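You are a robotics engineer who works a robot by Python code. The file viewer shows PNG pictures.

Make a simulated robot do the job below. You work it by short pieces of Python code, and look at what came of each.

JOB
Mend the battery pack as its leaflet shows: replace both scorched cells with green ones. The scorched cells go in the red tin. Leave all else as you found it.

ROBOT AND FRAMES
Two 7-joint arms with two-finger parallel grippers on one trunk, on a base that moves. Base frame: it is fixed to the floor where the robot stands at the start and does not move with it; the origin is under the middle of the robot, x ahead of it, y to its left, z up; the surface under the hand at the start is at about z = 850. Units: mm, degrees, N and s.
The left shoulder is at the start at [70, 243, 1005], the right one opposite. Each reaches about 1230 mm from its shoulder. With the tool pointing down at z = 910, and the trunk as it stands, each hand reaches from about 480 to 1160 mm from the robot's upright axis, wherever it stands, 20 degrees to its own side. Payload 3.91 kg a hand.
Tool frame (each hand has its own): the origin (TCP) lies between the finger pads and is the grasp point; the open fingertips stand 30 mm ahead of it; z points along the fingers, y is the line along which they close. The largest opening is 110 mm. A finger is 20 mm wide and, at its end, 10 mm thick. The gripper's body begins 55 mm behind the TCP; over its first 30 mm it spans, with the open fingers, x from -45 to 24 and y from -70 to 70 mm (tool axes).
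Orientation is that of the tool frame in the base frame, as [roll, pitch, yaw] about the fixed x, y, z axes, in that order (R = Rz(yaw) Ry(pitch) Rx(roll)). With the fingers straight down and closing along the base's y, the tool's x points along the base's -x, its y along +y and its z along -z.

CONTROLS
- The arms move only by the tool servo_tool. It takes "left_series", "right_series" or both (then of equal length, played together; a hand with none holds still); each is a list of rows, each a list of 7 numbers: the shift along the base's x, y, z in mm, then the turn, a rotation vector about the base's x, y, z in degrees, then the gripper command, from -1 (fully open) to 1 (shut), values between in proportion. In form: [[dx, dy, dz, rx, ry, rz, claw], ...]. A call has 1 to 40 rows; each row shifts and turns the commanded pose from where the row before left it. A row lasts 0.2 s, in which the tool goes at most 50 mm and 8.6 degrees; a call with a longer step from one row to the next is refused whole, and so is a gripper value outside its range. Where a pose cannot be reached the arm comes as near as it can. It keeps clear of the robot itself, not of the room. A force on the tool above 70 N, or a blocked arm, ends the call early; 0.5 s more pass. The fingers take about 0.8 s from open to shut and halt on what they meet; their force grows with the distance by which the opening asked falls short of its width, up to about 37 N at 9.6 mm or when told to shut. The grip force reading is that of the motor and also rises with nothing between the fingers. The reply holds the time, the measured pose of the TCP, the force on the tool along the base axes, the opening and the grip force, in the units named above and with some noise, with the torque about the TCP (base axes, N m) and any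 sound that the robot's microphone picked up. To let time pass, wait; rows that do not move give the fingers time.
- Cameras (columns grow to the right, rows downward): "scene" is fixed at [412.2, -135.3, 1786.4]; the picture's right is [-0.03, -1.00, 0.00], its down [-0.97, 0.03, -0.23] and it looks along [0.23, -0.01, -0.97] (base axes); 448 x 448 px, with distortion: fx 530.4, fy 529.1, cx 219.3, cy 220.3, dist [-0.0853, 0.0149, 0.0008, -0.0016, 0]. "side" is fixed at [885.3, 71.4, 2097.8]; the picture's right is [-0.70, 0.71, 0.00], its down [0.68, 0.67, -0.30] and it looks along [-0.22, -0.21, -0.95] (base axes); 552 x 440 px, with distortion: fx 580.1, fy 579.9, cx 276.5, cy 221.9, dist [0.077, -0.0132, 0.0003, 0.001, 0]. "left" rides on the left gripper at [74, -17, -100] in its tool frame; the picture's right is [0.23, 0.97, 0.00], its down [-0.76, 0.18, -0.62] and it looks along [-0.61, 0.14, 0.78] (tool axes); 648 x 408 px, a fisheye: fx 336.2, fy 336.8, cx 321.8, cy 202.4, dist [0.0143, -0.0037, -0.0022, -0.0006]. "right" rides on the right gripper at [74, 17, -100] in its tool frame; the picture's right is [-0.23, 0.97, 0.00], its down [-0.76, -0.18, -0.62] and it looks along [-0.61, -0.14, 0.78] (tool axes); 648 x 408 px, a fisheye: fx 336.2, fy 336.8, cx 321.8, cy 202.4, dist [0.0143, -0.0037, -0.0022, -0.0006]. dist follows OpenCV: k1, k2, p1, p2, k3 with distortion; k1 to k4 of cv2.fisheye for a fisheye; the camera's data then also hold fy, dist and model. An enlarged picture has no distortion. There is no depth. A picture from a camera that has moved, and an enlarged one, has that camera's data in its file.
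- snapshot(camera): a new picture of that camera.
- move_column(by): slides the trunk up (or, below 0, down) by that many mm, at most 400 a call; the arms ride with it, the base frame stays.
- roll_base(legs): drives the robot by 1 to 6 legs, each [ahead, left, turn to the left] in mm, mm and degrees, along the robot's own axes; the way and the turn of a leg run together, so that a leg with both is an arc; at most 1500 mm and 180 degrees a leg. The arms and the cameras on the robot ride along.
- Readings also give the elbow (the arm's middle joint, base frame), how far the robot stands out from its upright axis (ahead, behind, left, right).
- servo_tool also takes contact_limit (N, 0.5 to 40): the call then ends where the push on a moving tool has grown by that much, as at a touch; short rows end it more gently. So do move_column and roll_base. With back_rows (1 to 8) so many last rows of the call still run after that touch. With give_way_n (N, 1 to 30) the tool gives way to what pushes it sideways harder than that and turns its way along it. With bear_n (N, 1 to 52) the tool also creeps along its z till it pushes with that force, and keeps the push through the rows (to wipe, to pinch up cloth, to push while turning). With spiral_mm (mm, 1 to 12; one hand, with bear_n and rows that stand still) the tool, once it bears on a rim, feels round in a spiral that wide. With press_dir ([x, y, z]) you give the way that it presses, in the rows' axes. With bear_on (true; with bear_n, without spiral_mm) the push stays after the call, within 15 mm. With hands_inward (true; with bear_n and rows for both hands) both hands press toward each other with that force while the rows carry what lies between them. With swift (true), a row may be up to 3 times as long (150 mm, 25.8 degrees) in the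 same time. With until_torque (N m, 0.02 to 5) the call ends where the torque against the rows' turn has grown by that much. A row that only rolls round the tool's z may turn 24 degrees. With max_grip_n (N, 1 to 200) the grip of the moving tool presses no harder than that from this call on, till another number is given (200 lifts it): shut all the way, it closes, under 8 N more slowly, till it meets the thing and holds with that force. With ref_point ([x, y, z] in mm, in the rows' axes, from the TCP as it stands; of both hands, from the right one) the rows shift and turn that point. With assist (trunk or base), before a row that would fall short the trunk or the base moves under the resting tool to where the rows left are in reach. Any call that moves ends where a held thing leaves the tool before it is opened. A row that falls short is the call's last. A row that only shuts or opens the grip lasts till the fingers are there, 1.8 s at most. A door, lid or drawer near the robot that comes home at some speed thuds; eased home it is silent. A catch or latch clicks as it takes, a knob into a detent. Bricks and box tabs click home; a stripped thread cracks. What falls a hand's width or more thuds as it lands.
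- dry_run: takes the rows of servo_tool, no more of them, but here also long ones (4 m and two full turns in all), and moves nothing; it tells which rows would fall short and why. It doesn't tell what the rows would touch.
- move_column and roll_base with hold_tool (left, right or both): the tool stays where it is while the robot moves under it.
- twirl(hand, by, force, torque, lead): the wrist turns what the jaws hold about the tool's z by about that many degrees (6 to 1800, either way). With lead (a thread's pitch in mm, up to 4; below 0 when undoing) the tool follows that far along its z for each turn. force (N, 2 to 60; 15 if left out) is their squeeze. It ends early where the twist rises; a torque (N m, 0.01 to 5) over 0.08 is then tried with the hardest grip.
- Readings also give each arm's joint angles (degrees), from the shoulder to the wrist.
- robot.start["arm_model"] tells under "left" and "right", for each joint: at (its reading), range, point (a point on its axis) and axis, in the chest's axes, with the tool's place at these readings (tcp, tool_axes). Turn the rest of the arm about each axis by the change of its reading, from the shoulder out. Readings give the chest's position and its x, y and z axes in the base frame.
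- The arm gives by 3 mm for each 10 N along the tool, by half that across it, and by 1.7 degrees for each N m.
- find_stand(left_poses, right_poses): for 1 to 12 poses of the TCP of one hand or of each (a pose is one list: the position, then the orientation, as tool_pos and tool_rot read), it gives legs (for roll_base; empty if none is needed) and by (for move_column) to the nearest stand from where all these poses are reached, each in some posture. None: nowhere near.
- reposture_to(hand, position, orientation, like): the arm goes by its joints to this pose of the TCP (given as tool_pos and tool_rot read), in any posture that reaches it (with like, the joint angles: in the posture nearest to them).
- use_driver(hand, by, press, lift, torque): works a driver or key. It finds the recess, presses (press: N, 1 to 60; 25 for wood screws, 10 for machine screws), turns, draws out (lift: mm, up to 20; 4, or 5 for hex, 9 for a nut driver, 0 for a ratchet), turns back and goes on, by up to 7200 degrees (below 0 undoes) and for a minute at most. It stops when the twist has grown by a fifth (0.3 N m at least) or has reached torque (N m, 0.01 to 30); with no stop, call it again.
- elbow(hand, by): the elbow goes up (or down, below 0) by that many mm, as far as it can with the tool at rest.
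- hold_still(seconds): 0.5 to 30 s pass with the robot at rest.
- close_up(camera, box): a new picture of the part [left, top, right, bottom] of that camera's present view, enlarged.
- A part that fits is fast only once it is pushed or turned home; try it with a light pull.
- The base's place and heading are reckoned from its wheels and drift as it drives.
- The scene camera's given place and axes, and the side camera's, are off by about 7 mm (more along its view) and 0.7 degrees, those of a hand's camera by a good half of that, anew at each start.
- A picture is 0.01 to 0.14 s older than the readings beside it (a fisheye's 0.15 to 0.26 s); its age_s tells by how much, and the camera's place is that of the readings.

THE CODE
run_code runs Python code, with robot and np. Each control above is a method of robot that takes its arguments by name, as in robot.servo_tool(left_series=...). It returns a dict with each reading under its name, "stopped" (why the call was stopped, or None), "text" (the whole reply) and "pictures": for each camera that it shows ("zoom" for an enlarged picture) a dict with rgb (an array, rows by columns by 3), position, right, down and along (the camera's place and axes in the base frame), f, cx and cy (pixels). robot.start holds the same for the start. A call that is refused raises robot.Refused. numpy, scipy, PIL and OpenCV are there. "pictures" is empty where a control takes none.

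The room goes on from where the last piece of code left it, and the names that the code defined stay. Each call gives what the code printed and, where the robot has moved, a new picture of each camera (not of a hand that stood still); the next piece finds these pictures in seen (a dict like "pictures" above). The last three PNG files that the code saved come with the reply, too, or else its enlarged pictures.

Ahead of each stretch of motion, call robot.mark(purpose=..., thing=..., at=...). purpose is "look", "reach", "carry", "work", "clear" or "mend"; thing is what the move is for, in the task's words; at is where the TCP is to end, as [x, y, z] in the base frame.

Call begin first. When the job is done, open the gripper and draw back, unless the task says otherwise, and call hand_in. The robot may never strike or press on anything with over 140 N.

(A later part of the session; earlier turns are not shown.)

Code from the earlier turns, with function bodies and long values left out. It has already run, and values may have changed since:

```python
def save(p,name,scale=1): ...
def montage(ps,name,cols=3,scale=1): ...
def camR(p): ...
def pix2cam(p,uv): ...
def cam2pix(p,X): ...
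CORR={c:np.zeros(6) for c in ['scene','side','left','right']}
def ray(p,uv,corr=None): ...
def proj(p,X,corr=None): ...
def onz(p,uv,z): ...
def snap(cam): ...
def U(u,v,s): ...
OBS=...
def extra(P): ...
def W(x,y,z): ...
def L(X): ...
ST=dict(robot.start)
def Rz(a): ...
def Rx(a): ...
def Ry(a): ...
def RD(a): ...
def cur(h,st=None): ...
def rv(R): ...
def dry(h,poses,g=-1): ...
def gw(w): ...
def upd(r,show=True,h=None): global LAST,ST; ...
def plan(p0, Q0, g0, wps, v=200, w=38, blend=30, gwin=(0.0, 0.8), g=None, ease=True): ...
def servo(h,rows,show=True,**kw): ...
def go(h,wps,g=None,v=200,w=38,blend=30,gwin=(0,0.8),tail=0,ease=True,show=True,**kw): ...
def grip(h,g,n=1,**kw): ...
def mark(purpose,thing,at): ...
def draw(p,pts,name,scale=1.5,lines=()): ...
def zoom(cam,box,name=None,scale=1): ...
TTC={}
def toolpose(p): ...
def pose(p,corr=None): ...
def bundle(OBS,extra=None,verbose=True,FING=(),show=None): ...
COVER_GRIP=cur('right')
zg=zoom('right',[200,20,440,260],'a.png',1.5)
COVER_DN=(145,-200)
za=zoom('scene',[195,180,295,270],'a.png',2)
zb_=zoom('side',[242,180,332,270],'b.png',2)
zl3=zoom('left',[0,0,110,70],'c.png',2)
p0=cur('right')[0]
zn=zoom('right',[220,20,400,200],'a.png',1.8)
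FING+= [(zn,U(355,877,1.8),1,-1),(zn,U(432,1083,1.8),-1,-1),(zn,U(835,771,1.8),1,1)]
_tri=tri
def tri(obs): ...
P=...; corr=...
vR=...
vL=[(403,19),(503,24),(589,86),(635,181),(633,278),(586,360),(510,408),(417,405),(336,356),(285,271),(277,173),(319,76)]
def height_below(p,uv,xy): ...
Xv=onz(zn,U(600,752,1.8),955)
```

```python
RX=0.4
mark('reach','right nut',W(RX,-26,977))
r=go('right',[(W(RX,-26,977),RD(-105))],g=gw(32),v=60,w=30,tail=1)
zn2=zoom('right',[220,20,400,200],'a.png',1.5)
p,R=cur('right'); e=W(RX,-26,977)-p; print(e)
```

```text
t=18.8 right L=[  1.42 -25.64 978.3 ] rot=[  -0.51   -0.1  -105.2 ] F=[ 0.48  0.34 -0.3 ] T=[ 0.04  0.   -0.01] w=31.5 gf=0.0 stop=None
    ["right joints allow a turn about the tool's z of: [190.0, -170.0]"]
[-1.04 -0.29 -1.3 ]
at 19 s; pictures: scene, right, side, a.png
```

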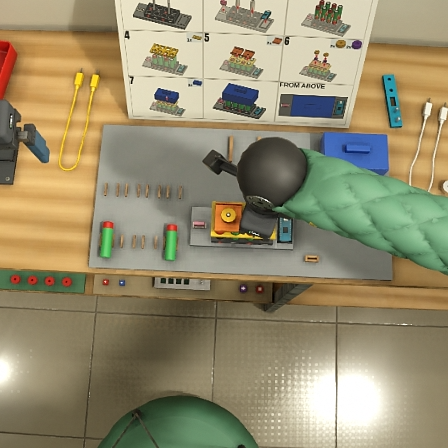

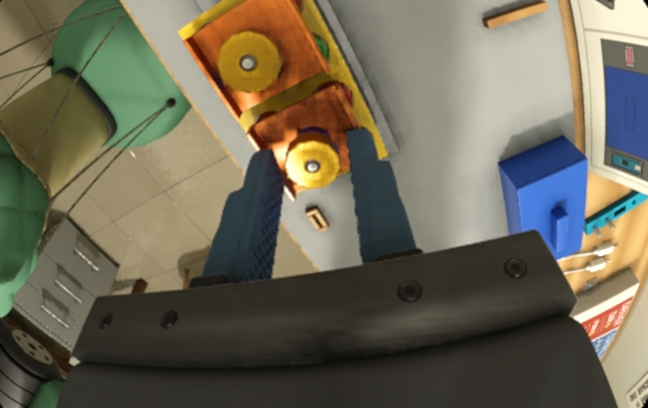

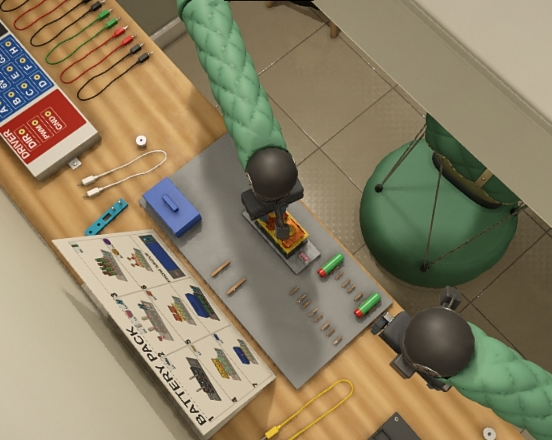

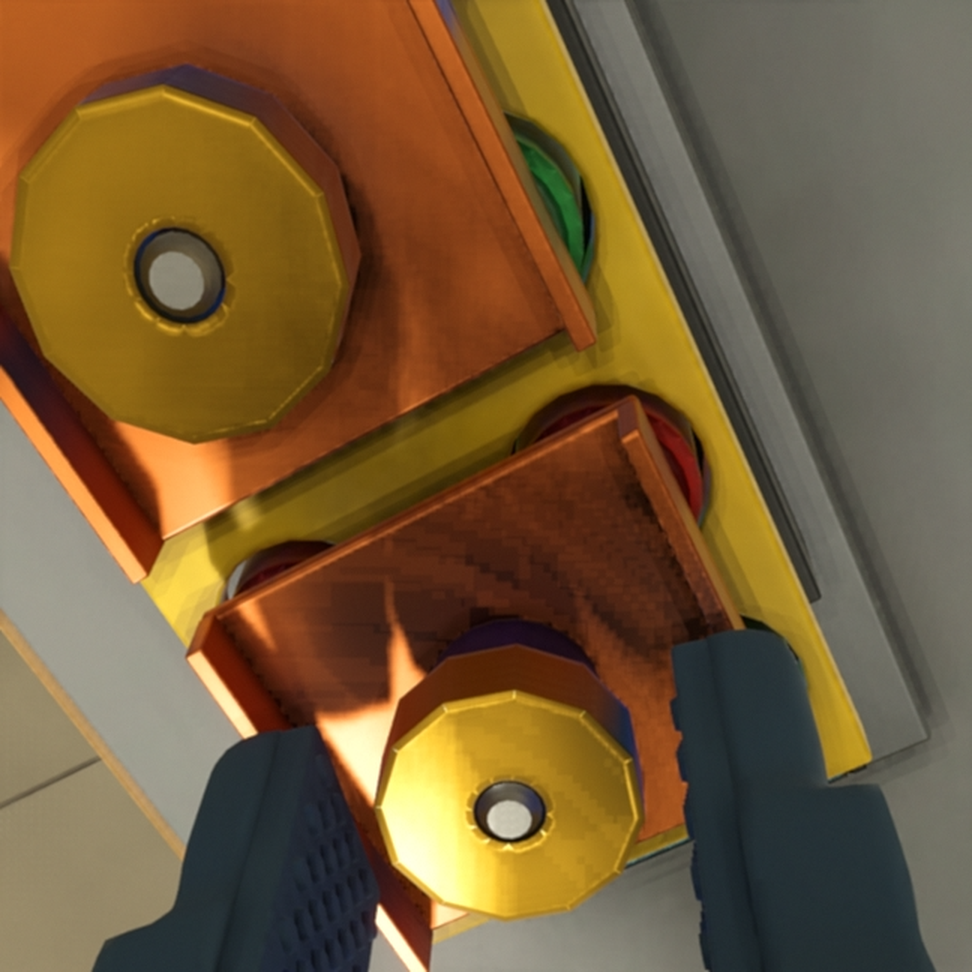

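```python
print(L(onz(zn2,[U(509,821,1.5),U(176,278,1.5)],958)))
def intool(p,uv,zt=None,zw=None):
    t,R=p['tool']
    if zw is not None: return R.T@(onz(p,uv,zw)-t)
    o,d=ray(p,uv); o=R.T@(o-t); d=d@R; return np.squeeze(o+d*((zt-o[2])/d[:,2])[:,None])
print(intool(zn2,U(509,821,1.5),zw=958))
r=servo('right',[[*map(float,e),0,0,0,gw(27)]])
mark('work','right nut',W(RX,-26,979))
r=robot.twirl(hand='right',by=-720,force=25,torque=0.5,lead=-1.0); upd(r,h='right')
zn3=zoom('right',[220,20,400,200],'a.png',1.5)
```

```text
[[  1.41 -24.19 958.  ]
 [  3.1   27.08 958.  ]]
[ 1.53 -0.31 20.29]
t=19.6 right L=[ -0.06 -26.05 976.8 ] rot=[  -0.06   -0.49 -105.2 ] F=[-0.18 -0.21 -0.1 ] T=[-0.02 -0.03  0.02] w=26.6 gf=0.0 stop=None
    ["right joints allow a turn about the tool's z of: [190.0, -170.0]"]
t=78.9 right L=[  0.53 -25.9  979.6 ] rot=[  -0.21   -0.3  -105.7 ] F=[-0.38 -0.23  0.1 ] T=[-0.03 -0.01  0.02] w=36.5 gf=0.0 stop=None
    ['fingers rolled: -720.0', 'strokes: 6']
at 79 s; pictures: scene, right, side, a.png
```

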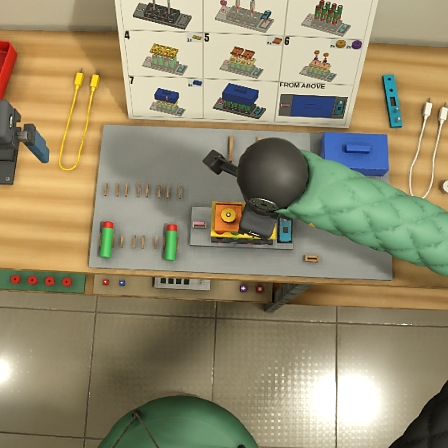

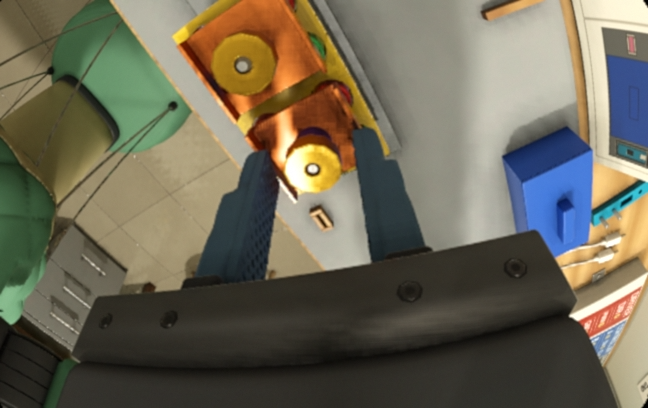

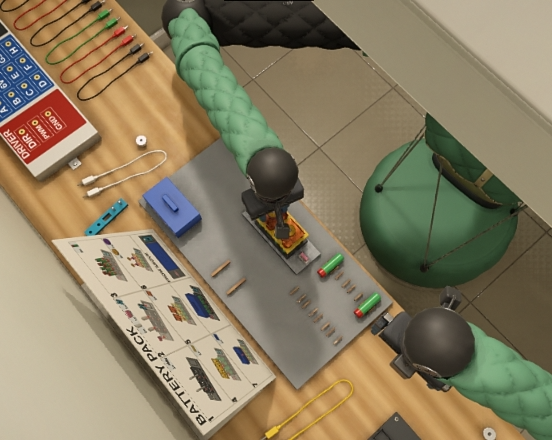

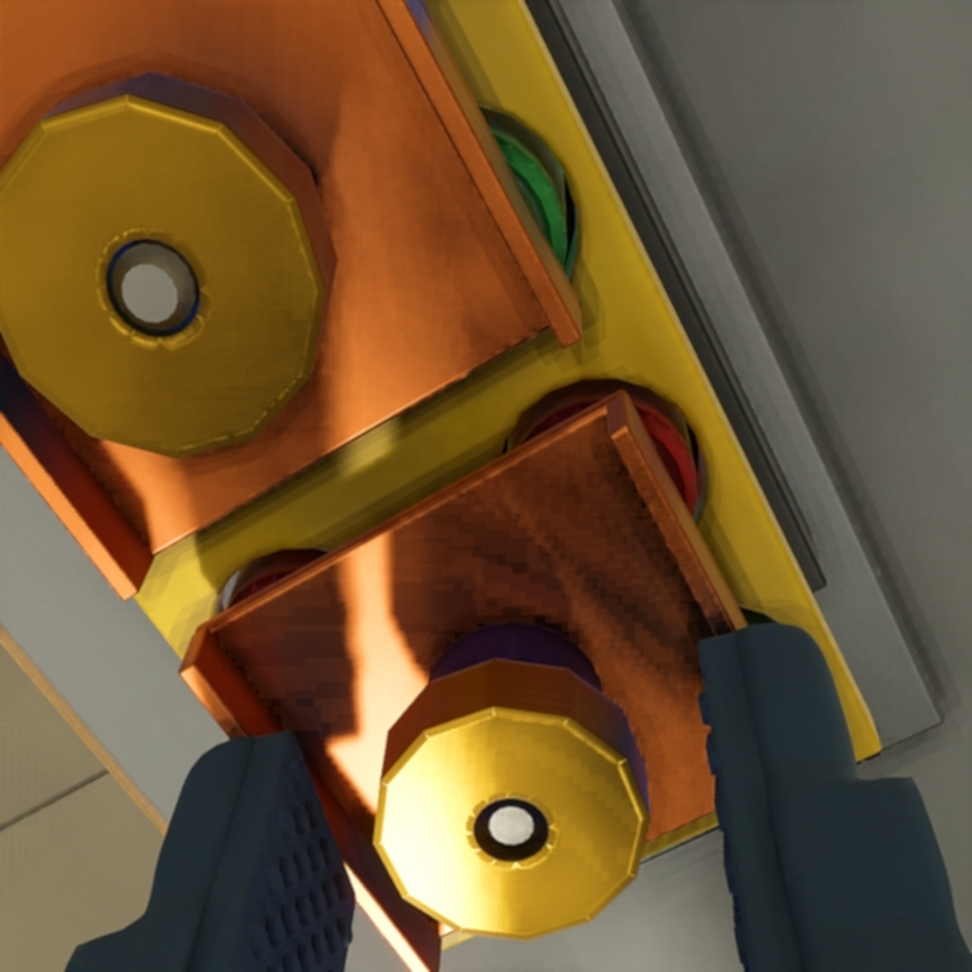

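```python
print(ST['right_joint angles'],ST['right_elbow'],ST['chest position'])
print(L(onz(zn3,[U(511,825,1.5),U(150,293,1.5)],958)))
v=[(497,707),(565,714),(620,757),(644,818),(635,877),(590,921),(526,939),(457,930),(403,892),(375,833),(384,773),(429,727)]
for z in (956,957,958,959,960):
    X=L(onz(zn3,[U(*u,1.5) for u in v],z)); c=X.mean(0); print(z,c,np.linalg.norm(X-c,axis=1).mean(), (np.degrees(np.arctan2(X[:,1]-c[1],X[:,0]-c[0]))%30).round())
print(L(onz(zn3,[U(583,340,1.5),U(122,598,1.5),U(630,427,1.5),U(181,672,1.5)],942.2)))
```

```text
[88.1, 51.6, -66.4, 122.6, -79.3, 109.4, 2.4] [431.2, -641.9, 1005.1] [9.4, -0.3, 1001.7]
[[  0.16 -25.62 958.  ]
 [  0.09  26.74 958.  ]]
956 [ -0.65 -26.9  956.  ] 12.670003428240546 [5. 8. 8. 5. 5. 6. 7. 6. 6. 4. 4. 5.]
957 [ -0.32 -26.35 957.  ] 12.567676751853696 [5. 8. 8. 5. 5. 6. 7. 6. 6. 4. 4. 5.]
958 [  0.01 -25.8  958.  ] 12.465350075466846 [5. 8. 8. 5. 5. 6. 7. 6. 6. 4. 4. 5.]
959 [  0.35 -25.26 959.  ] 12.363023399079994 [5. 8. 8. 5. 5. 6. 7. 6. 6. 4. 4. 5.]
960 [  0.68 -24.71 960.  ] 12.26069672269315 [5. 8. 8. 5. 5. 6. 7. 6. 6. 4. 4. 5.]
[[ 24.11   4.33 942.2 ]
 [-24.11   4.83 942.2 ]
 [ 24.21  -4.04 942.2 ]
 [-23.97  -3.9  942.2 ]]
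at 79 s; pictures: none, as the robot has not moved
```

```python
mark('work','right nut',W(RX,-26,985))
r=robot.twirl(hand='right',by=-1800,force=20,lead=-1.0); upd(r,h='right')
zn4=zoom('right',[220,20,400,200],'a.png',1.5)
print(ST['right_joint angles'],ST['right_elbow'],ST['chest position'])
```

```text
t=157.2 right L=[ -0.02 -26.55 982.7 ] rot=[ -1.    -0.27 -85.9 ] F=[-0.01  0.1   0.1 ] T=[-0.02  0.01  0.02] w=35.5 gf=0.0 stop=None
    ['fingers rolled: -979.0', 'strokes: 8']
[83.7, 49.9, -60.6, 122.3, -80.2, 113.7, -16.7] [439.7, -637.1, 978.5] [9.4, -0.2, 1001.5]
at 157 s; pictures: scene, right, side, a.png
```

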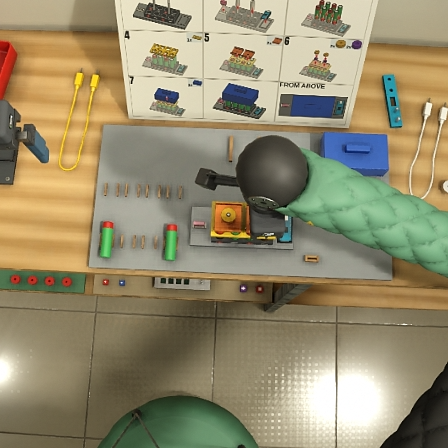

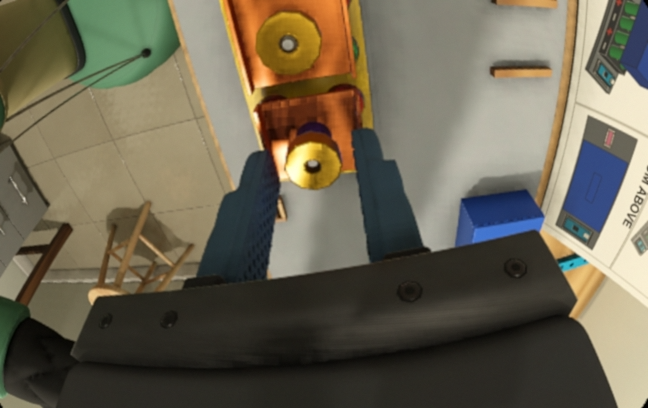

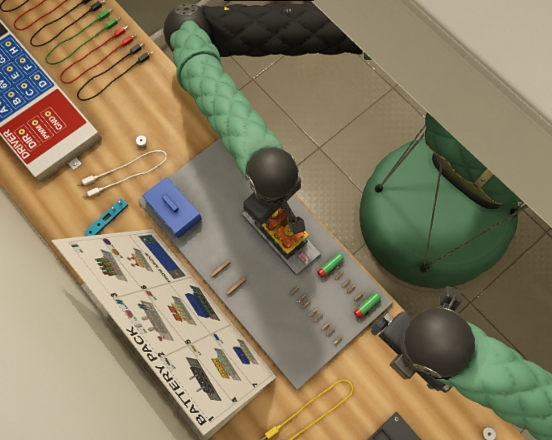

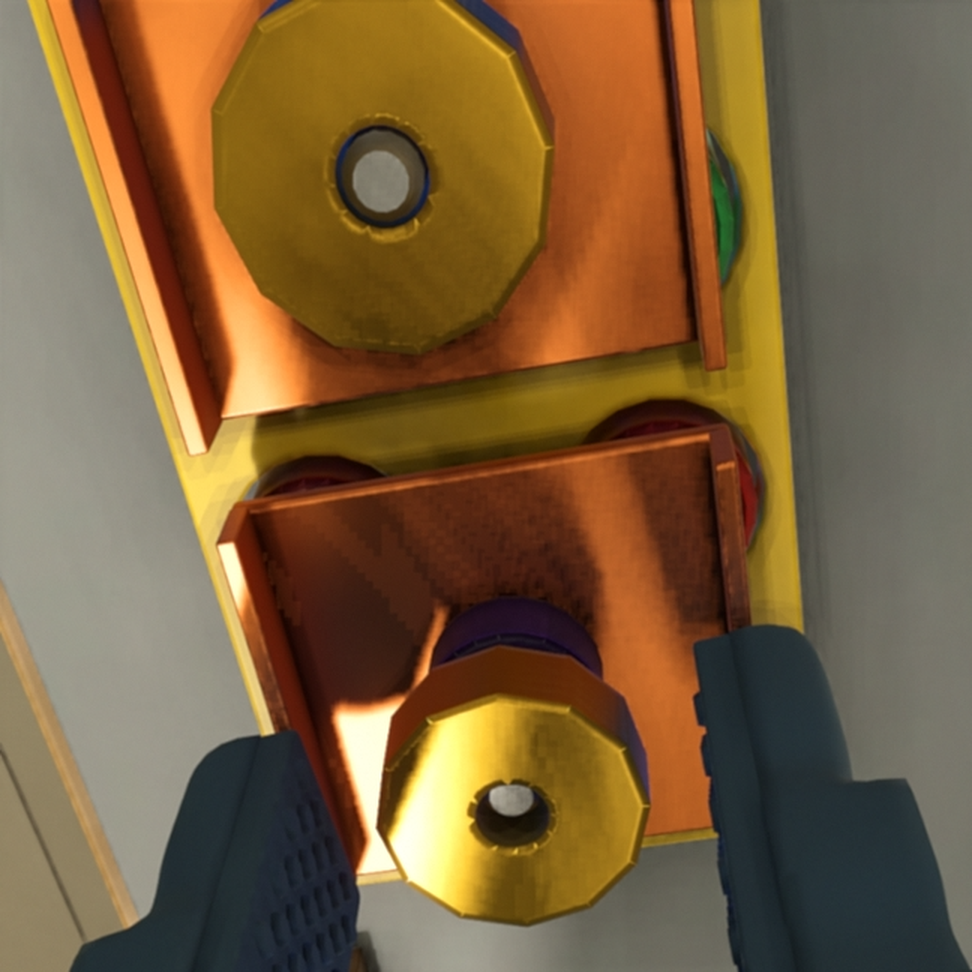

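```python
print(LAST['text'])
print(L(onz(zn4,[U(511,798,1.5),U(381,182,1.5)],958)))
v=[(497,697),(569,705),(624,749),(648,807),(635,867),(590,908),(527,926),(461,917),(406,880),(378,825),(386,768),(428,717)]
for z in (960,961,962,963):
    X=L(onz(zn4,[U(*u,1.5) for u in v],z)); c=X.mean(0); print(z,c,np.linalg.norm(X-c,axis=1).mean())
```

```text
time: 157.2
left_tool_pos: [676.9, 156.7, 1130.0]
left_tool_rot: [179.9, 0.0, 179.9]
left_force: [0.3, 0.1, -0.9]
left_mean force: [-0.24, 0.09, -0.2]
left_ft_torque: [-0.03, 0.02, 0.03]
left_width: 109.5
left_grasp_force: 0.1
left_joint angles: [101.8, 40.8, -68.2, 106.4, -72.0, 115.1, -108.6]
left_elbow: [490.1, 571.5, 1104.8]
right_tool_pos: [616.9, -210.3, 982.7]
right_tool_rot: [-179.5, 0.8, 89.9]
right_force: [0.0, 0.1, 0.1]
right_mean force: [0.04, 0.28, 0.21]
right_ft_torque: [-0.02, 0.01, 0.02]
right_width: 35.5
right_grasp_force: 0.0
right_joint angles: [83.7, 49.9, -60.6, 122.3, -80.2, 113.7, -16.7]
right_elbow: [439.7, -637.1, 978.5]
trunk travel left (down, up): [-449.0, 491.0]
robot x, y, heading: [0.6, 1.8, -0.1]
stands out: [735.0, 270.0, 661.0, 728.0]
chest position: [9.4, -0.2, 1001.5]
chest axes: [[1.0, 0.0, -0.0094], [0.0, 1.0, 0.0005], [0.0094, -0.0005, 1.0]]
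fingers rolled: -979.0
strokes: 8
[[ -0.59 -25.69 958.  ]
 [ -0.6   26.58 958.  ]]
960 [ -0.54 -26.48 960.  ] 12.414424579731074
961 [ -0.4  -25.84 961.  ] 12.312699234427425
962 [ -0.27 -25.21 962.  ] 12.210973889123766
963 [ -0.13 -24.58 963.  ] 12.109248543820131
at 157 s; pictures: none, as the robot has not moved
```

```python
mark('work','right nut',W(RX,-26,988))
r=robot.elbow(hand='right',by=150); upd(r,h='right'); print(ST['right_joint angles'],ST['right_elbow'])
r=robot.twirl(hand='right',by=-1800,force=20,lead=-1.0); upd(r,h='right')
zn5=zoom('right',[220,20,400,200],'a.png',1.5)
print(ST['right_joint angles'],ST['right_elbow'],ST['chest position'])
```

```text
t=159.0 right L=[  0.52 -25.7  982.2 ] rot=[ -1.    -0.27 -85.9 ] F=[ 0.3   0.02 -0.6 ] T=[-0.01 -0.01  0.  ] w=35.5 gf=0.1 stop=None
[110.3, 53.8, -92.7, 122.3, -72.9, 96.0, -20.9] [395.9, -657.5, 1122.8]
t=232.3 right L=[  0.62 -25.7  985.4 ] rot=[-0.83  1.21 44.9 ] F=[ 0.33  0.93 -0.2 ] T=[-0.03  0.03 -0.03] w=35.5 gf=0.1 stop=None
    ['fingers rolled: -1030.0', 'strokes: 8']
[82.7, 49.3, -59.5, 122.2, -80.3, 114.8, -147.1] [446.2, -631.6, 976.5] [9.1, -1.0, 1005.8]
at 232 s; pictures: scene, right, side, a.png
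```

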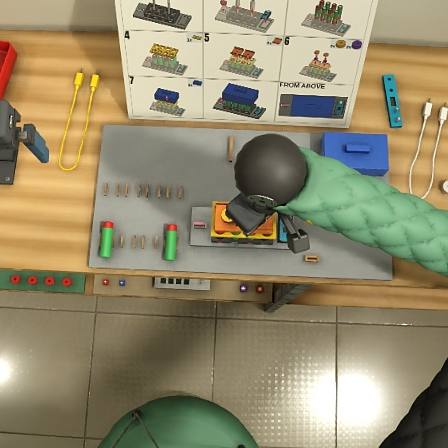

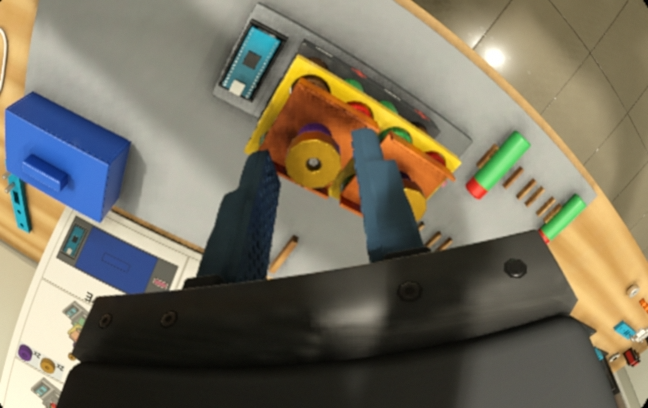

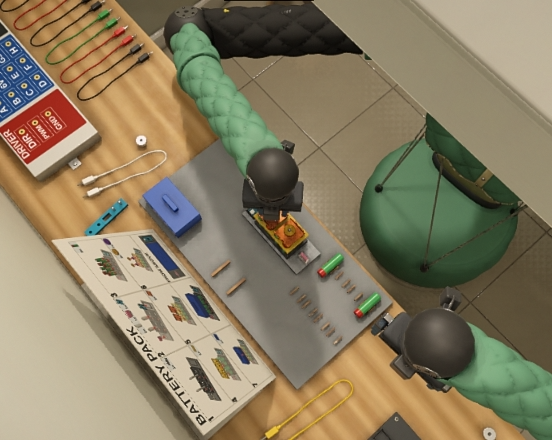

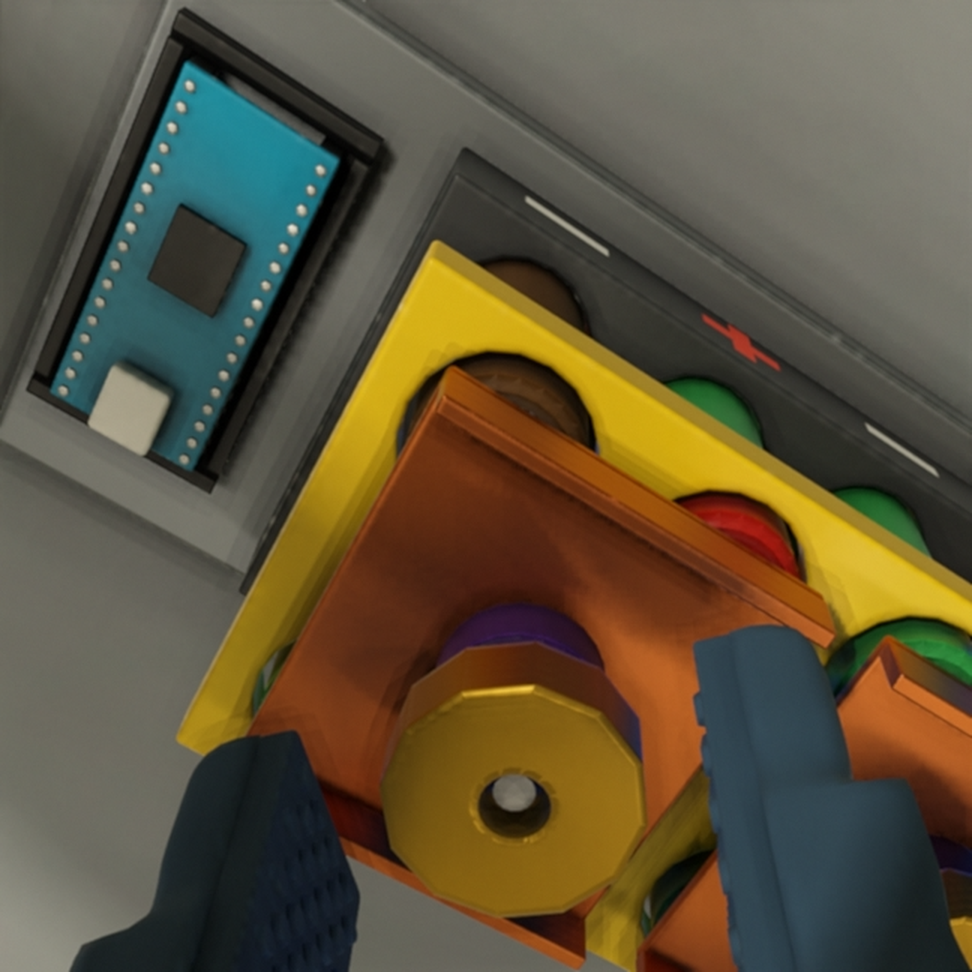

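```python
print(L(onz(zn5,[U(514,794,1.5)],958)))
v=[(464,690),(533,685),(599,714),(638,769),(644,829),(614,880),(560,912),(494,915),(433,890),(394,844),(383,785),(410,728)]
for z in (960,961,962,963,964,965):
    X=L(onz(zn5,[U(*u,1.5) for u in v],z)); c=X.mean(0); print(z,c,np.linalg.norm(X-c,axis=1).mean())
print(L(onz(zn5,[U(432,244,1.5),U(177,738,1.5)],927.3)))
print(L(onz(zn5,[U(441,391,1.5),U(833,637,1.5),U(897,672,1.5),U(584,968,1.5)],942.2)))
a=zoom('left',[0,0,80,50]); b=zoom('right',[275,115,355,195])
montage([a,b],'a.png',2,1.2)
```

```text
[  0.5  -26.53 958.  ]
960 [  0.62 -26.41 960.  ] 12.305311015962822
961 [  0.1  -26.68 961.  ] 12.208915932227121
962 [ -0.42 -26.96 962.  ] 12.11252084849143
963 [ -0.94 -27.23 963.  ] 12.016125764755737
964 [ -1.46 -27.51 964.  ] 11.919730681020026
965 [ -1.97 -27.78 965.  ] 11.823335597284341
[[-30.52 -54.91 927.3 ]
 [ 30.02 -54.41 927.3 ]]
[[-23.52 -48.93 942.2 ]
 [-23.15  -4.69 942.2 ]
 [-23.53   3.01 942.2 ]
 [ 23.79  -3.98 942.2 ]]
at 232 s; pictures: a.png
```

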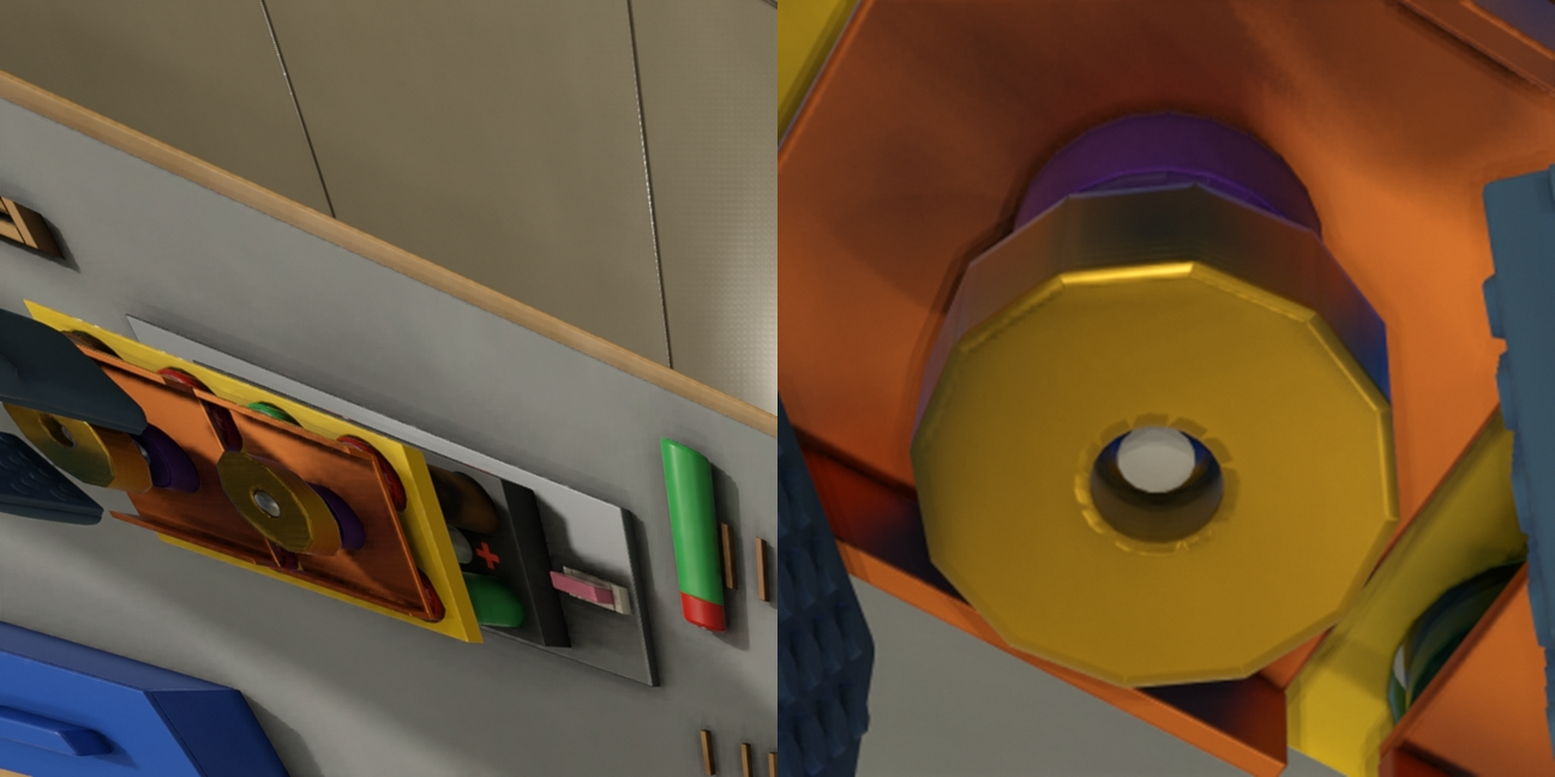

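```python
def vang(p,v,z,s):
    X=L(onz(p,[U(*u,s) for u in v],z)); c=X.mean(0); a=np.arctan2(X[:,1]-c[1],X[:,0]-c[0])
    return c,np.degrees(np.angle(np.exp(12j*a).sum()))/12
c,a=vang(zn5,v,960.3,1.5); print(c,a)
# closing axis direction for RD(y) is y+90 ; flats' normals lie at a+15 (mod 30)
y=44.9+(((a+15)-(44.9+90)+15)%30-15); print(y)
mark('reach','right nut',W(0.4,-26.2,981))
r=go('right',[(W(0.4,-26.2,981),RD(y))],g=gw(28),v=30,w=25)
r=grip('right',1.0,max_grip_n=20)
NUTR_GRIP=cur('right')
mark('carry','right nut',W(0.4,-26.2,996))
r=go('right',[(cur('right')[0]+[0,0,14],None)],v=20,ease=False,contact_limit=6)
b=zoom('right',[255,95,375,215],'a.png',1.3)
```

```text
[  0.46 -26.49 960.3 ] -8.606977303194439
36.39302269680555
t=233.4 right L=[ -0.14 -26.25 980.5 ] rot=[-0.16 -0.16 36.4 ] F=[-0.62  0.26  0.3 ] T=[-0.02 -0.02  0.02] w=27.1 gf=0.0 stop=None
    ["right joints allow a turn about the tool's z of: [310.0, -30.0]"]
t=234.6 right L=[ -0.52 -26.58 980.8 ] rot=[-0.1  -0.03 36.4 ] F=[0.13 0.91 0.4 ] T=[-0.02  0.05  0.  ] w=23.3 gf=18.9 stop=None
    ["right joints allow a turn about the tool's z of: [310.0, -30.0]"]
t=236.0 right L=[ -1.55 -26.26 994.5 ] rot=[-0.1  -0.03 36.4 ] F=[-0.9   0.03 -0.1 ] T=[0.02 0.02 0.  ] w=23.3 gf=18.2 stop=None
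    ["right joints allow a turn about the tool's z of: [320.0, -30.0]"]
at 236 s; pictures: scene, right, side, a.png
```

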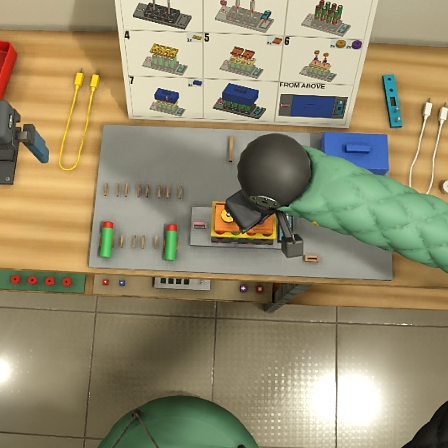

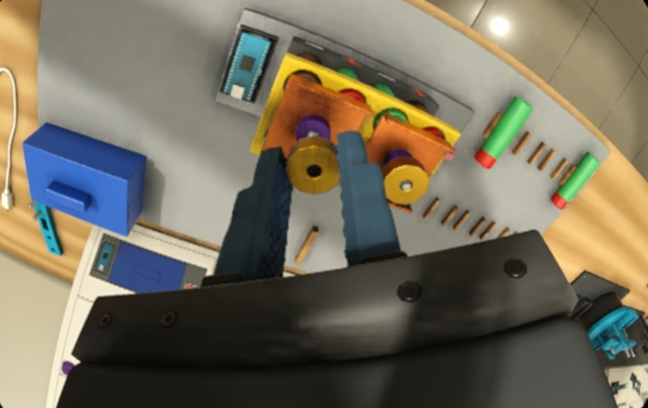

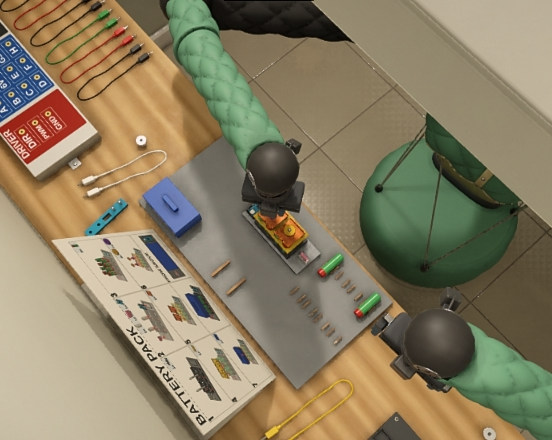

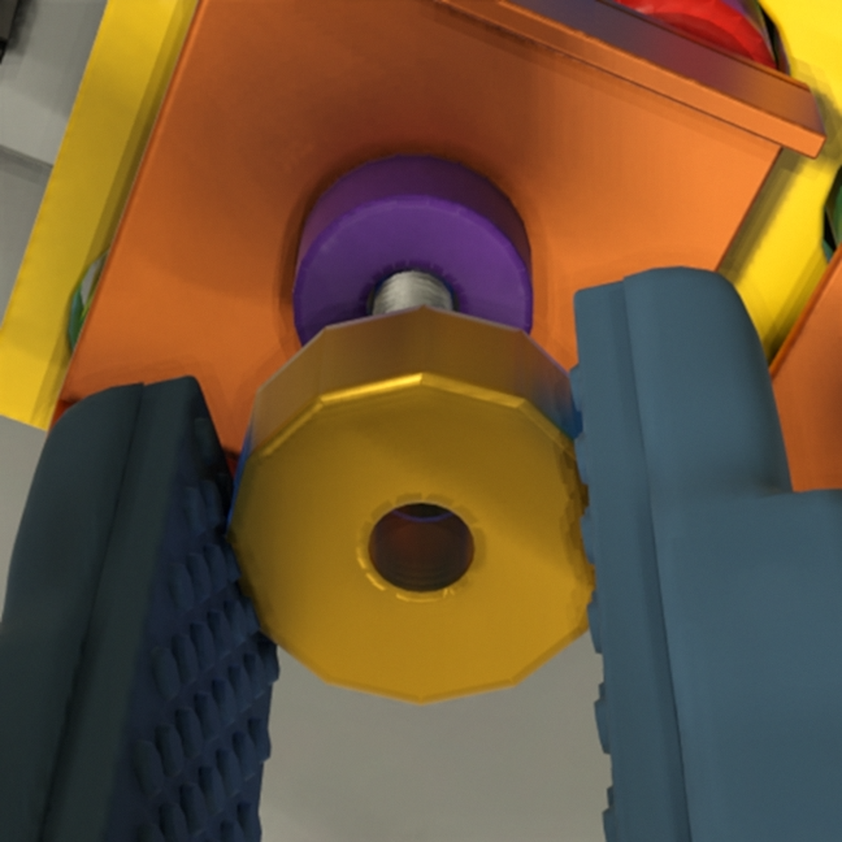

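```python
SPOT={'nutR':(-45,-225),'nutL':(-45,-175),'wR':(2,-225),'wL':(2,-175),'cuR':(64,-225),'cuL':(64,-160)}
SET={}
def setdown(h,name,thing,z_touch,R,via=(),v=170,over=9,openw=None,w=40,blend=30):
    xy=SPOT[name]
    mark('carry',thing,W(*xy,z_touch))
    r=go(h,list(via)+[(W(*xy,z_touch+45),R),(W(*xy,z_touch+over),R)],v=v,w=w,blend=blend)
    if r['stopped']: return r
    r=go(h,[(W(*xy,z_touch-6),None)],v=14,ease=False,contact_limit=3)
    SET[name]=cur(h)
    return r
p0=cur('right')[0]
r=setdown('right','nutR','right nut',889.5,RD(-90),via=[(W(-10,-90,1005),RD(-10))])
b=zoom('right',[255,95,375,215],'a.png',1.3)
```

```text
t=240.4 right L=[ -43.05 -225.73  899.5 ] rot=[ -0.16   0.16 -89.9 ] F=[-0.48 -0.34  0.3 ] T=[0.03 0.02 0.  ] w=23.3 gf=18.4 stop=None
    ["right joints allow a turn about the tool's z of: [200.0, -130.0]"]
t=241.6 right L=[ -42.79 -223.81  894.4 ] rot=[ -0.08   0.24 -89.9 ] F=[0.45 0.73 0.6 ] T=[-0.    0.02  0.01] w=23.3 gf=18.3 stop=stopped in row 4 (right hand): the force on the tool changed by as much as was asked; the commanded pose now lies on the row's line, as far along as the tool got
    ["right joints allow a turn about the tool's z of: [200.0, -130.0]", "stopped in row 4 (right hand): the force on the tool changed by as much as was asked; the commanded pose now lies on the row's line, as far along as the tool got"]
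at 242 s; pictures: scene, right, side, a.png
```

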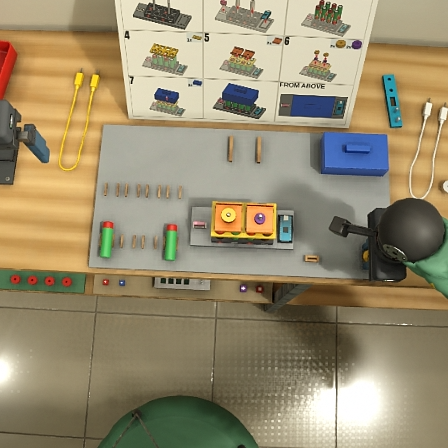

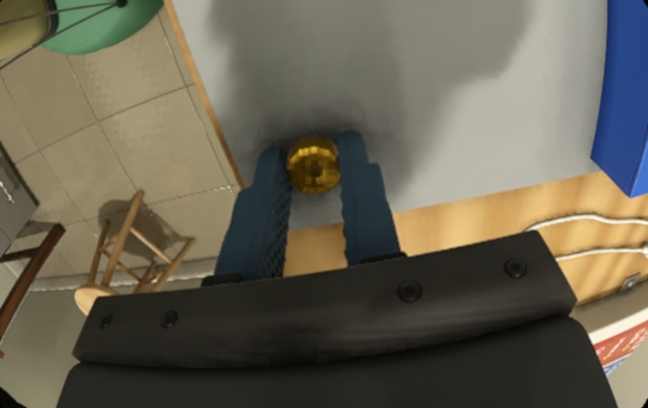

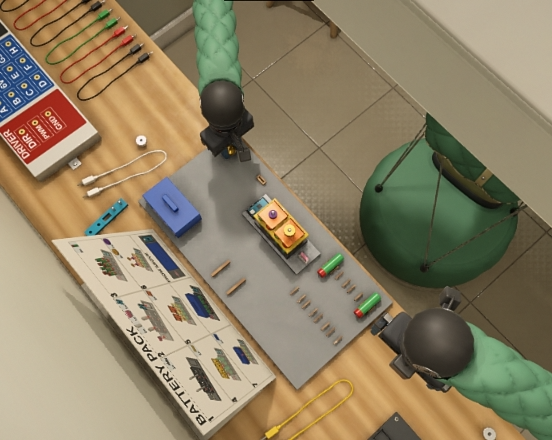

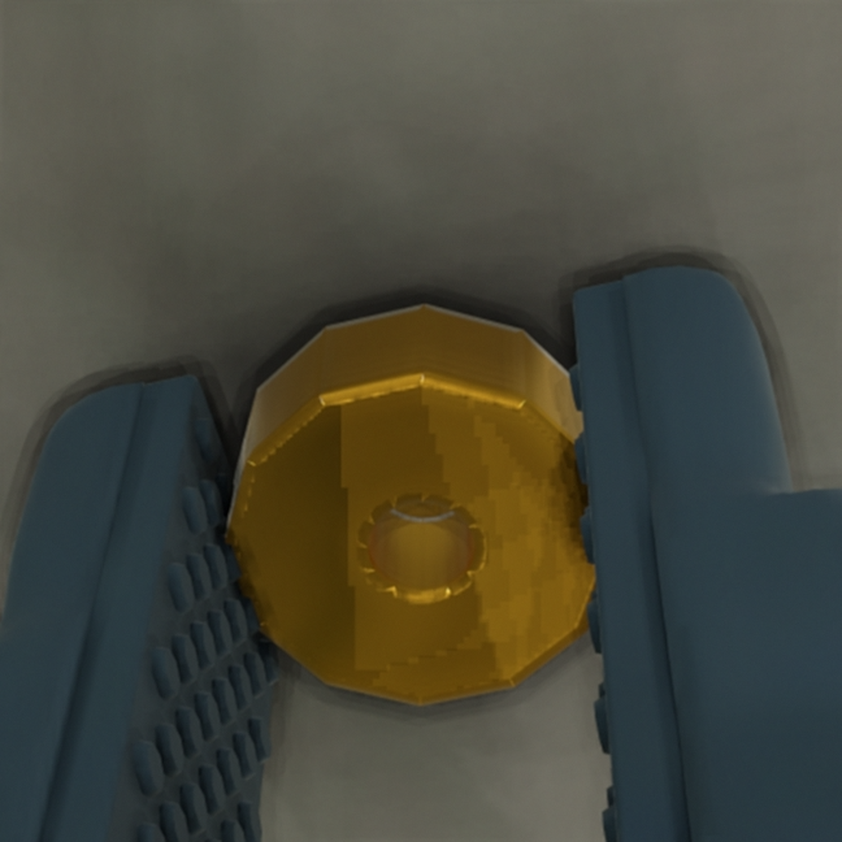

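```python
s=snap('right'); s['tool']=cur('right'); s['w']=ST['right_width']
def seg(a,b,n=30): return np.linspace(a,b,n)
mz=P['mNR'][2]; print(L(P['mNR']),L(P['mFR']),L(P['mNL']))
lines=[seg(P['mNR'],P['mFR'],80),seg(P['mNR'],P['mNL'],120)]
z1=zoom('right',[150,0,480,260])
draw(z1,[], 'a.png',1.8,lines)
p,R=cur('right'); print(R.T@(s['position']-p), TTC['right'][0])
a=zoom('side',[205,125,265,185]); b=zoom('scene',[340,220,410,290])
montage([a,b],'b.png',2,1.3)
```

```text
[ -80.75 -269.45  858.78] [ 190.5  -269.26  858.54] [-80.69 269.27 858.72]
[  73.43   18.76 -100.54] [ 74.4   18.41 -99.63]
at 242 s; pictures: a.png, b.png
```

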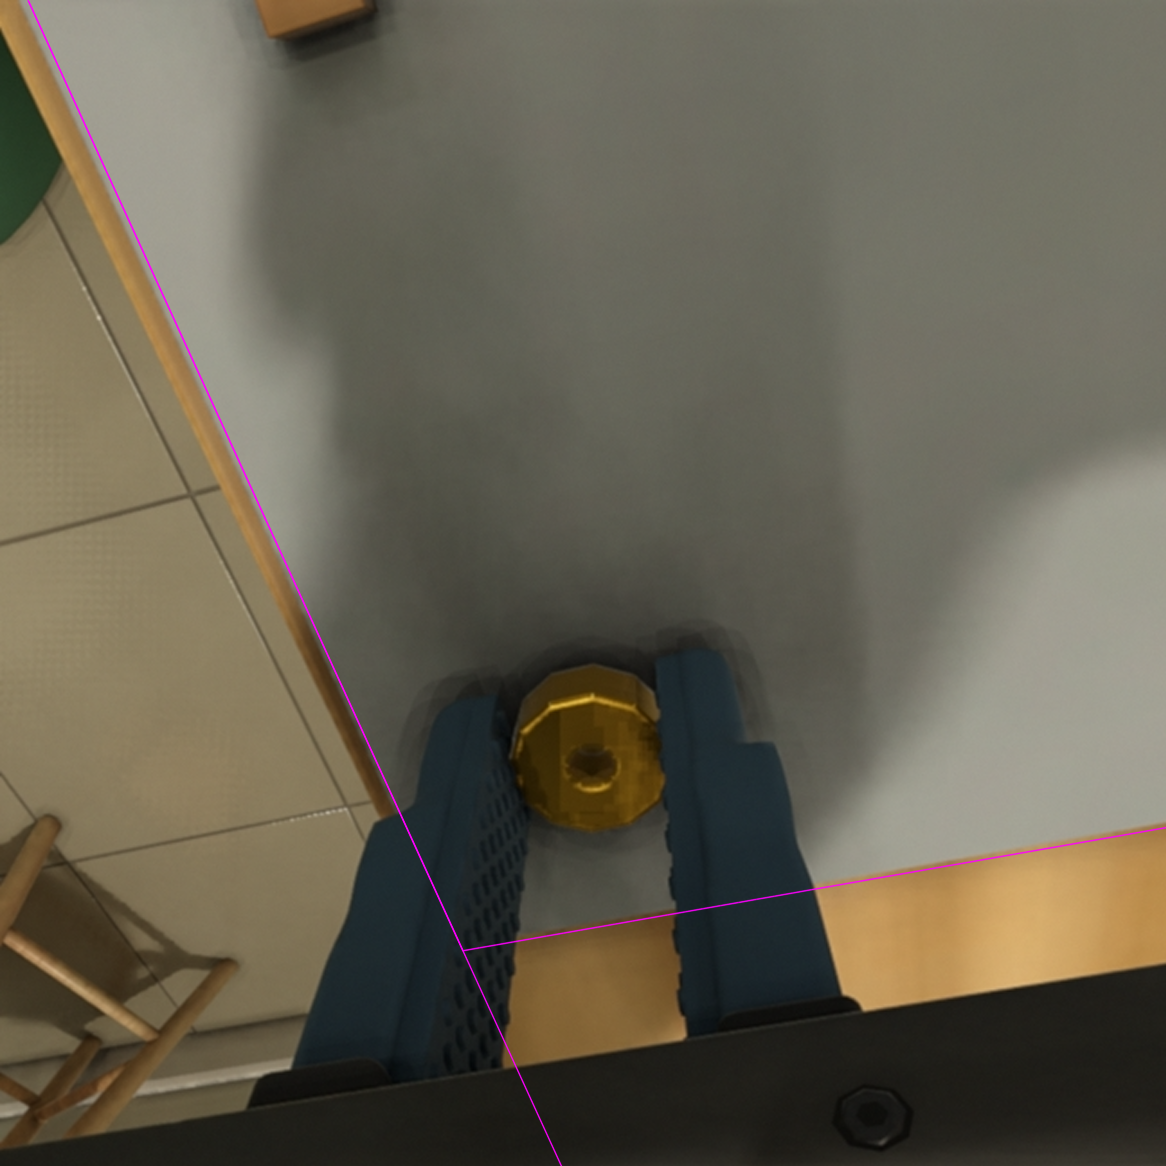

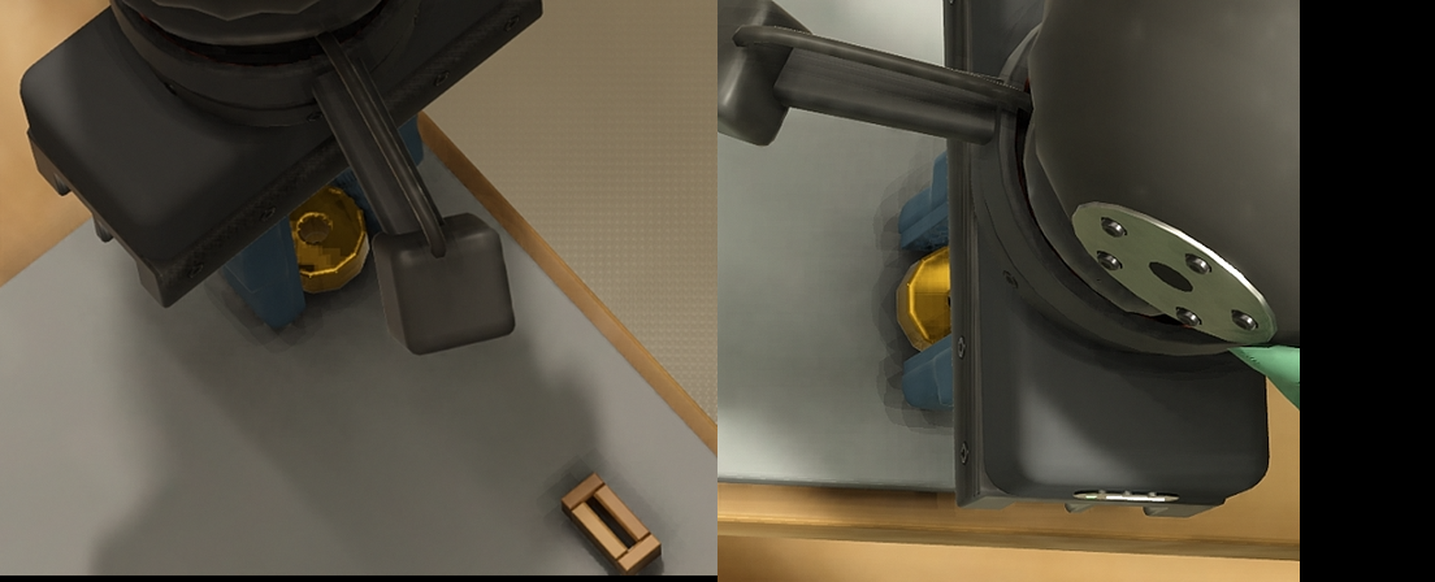

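```python
r=go('right',[(cur('right')[0]+[0,0,-9],None)],v=9,ease=False,contact_limit=6)
print(LAST['text'])
```

```text
t=242.8 right L=[ -42.89 -223.82  894.4 ] rot=[ -0.08   0.24 -89.9 ] F=[ 0.43 -0.37 -1.7 ] T=[ 0.02 -0.01 -0.02] w=23.3 gf=18.3 stop=stopped in row 3 (right hand): the force on the tool changed by as much as was asked; the commanded pose now lies on the row's line, as far along as the tool got
    ["right joints allow a turn about the tool's z of: [200.0, -130.0]", "stopped in row 3 (right hand): the force on the tool changed by as much as was asked; the commanded pose now lies on the row's line, as far along as the tool got"]
time: 242.8
left_tool_pos: [677.5, 156.2, 1128.2]
left_tool_rot: [179.9, 0.0, 179.9]
left_force: [0.5, -0.2, 0.6]
left_ft_torque: [0.02, -0.02, -0.03]
left_width: 109.5
left_grasp_force: 0.1
left_joint angles: [101.5, 41.1, -68.6, 106.7, -72.3, 114.5, -108.9]
left_elbow: [487.2, 574.5, 1107.3]
right_tool_pos: [559.7, -403.9, 894.4]
right_tool_rot: [-179.8, -0.1, 85.9]
right_force: [0.4, -0.4, -1.7]
right_ft_torque: [0.02, -0.01, -0.02]
right_width: 23.3
right_grasp_force: 18.3
right_joint angles: [92.6, 78.5, -82.0, 129.2, -83.2, 97.7, -34.6]
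right_elbow: [212.8, -762.5, 1016.8]
right joints allow a turn about the tool's z of: [200.0, -130.0]
trunk travel left (down, up): [-452.0, 488.0]
robot x, y, heading: [0.6, 1.8, -0.1]
stands out: [736.0, 270.0, 662.0, 852.0]
chest position: [7.6, -2.2, 1005.9]
chest axes: [[1.0, -0.0001, -0.0081], [0.0001, 1.0, 0.0019], [0.0081, -0.0019, 1.0]]
stopped in row 3 (right hand): the force on the tool changed by as much as was asked; the commanded pose now lies on the row's line, as far along as the tool got
at 243 s; pictures: scene, side
```

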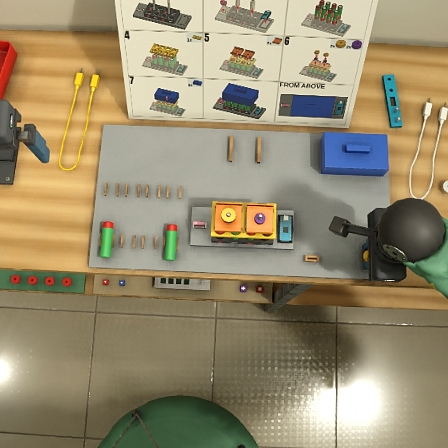

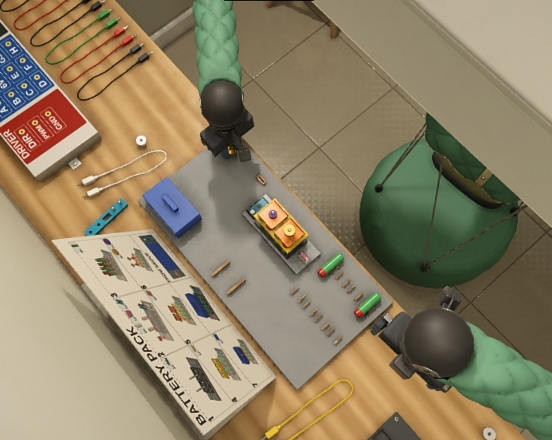

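```python
b=zoom('right',[255,95,375,215])
vt=[(421,378),(523,403),(229,537),(252,462),(322,401),(261,627),(329,685),(421,704),(514,685),(590,627)]
for zt_ in (19,20,21,22,23,24):
    X=intool(b,[U(*u,1.3) for u in vt],zt=zt_)
    A=np.c_[2*X[:,:2],np.ones(len(X))]; s_=np.linalg.lstsq(A,(X[:,:2]**2).sum(1),rcond=None)[0]
    print(zt_,s_[:2],np.sqrt(s_[2]+s_[0]**2+s_[1]**2))
vb=[(425,304),(524,331),(327,326),(258,389)]
for zt_ in (28,30,32,34): print(zt_,np.linalg.norm(intool(b,[U(*u,1.3) for u in vb],zt=zt_)[:,:2],axis=1))
q1=zoom('right',[190,0,300,50]); q2=zoom('right',[560,0,648,220]); q3=zoom('scene',[295,240,335,280]); q4=zoom('side',[245,162,280,197])
montage([q1,q2],'a.png',2,1); montage([q3,q4],'b.png',2,1)
```

```text
19 [0.28 0.39] 12.102033387792012
20 [-0.34  0.22] 12.203242486864873
21 [-0.96  0.05] 12.304451585937729
22 [-1.58 -0.12] 12.405660685010588
23 [-2.2 -0.3] 12.50686978408345
24 [-2.82 -0.47] 12.608078883156312
28 [12.77 12.78 12.62 12.34]
30 [11.77 11.95 11.78 11.95]
32 [10.76 11.14 10.97 11.66]
34 [ 9.76 10.38 10.2  11.47]
at 243 s; pictures: a.png, b.png
```

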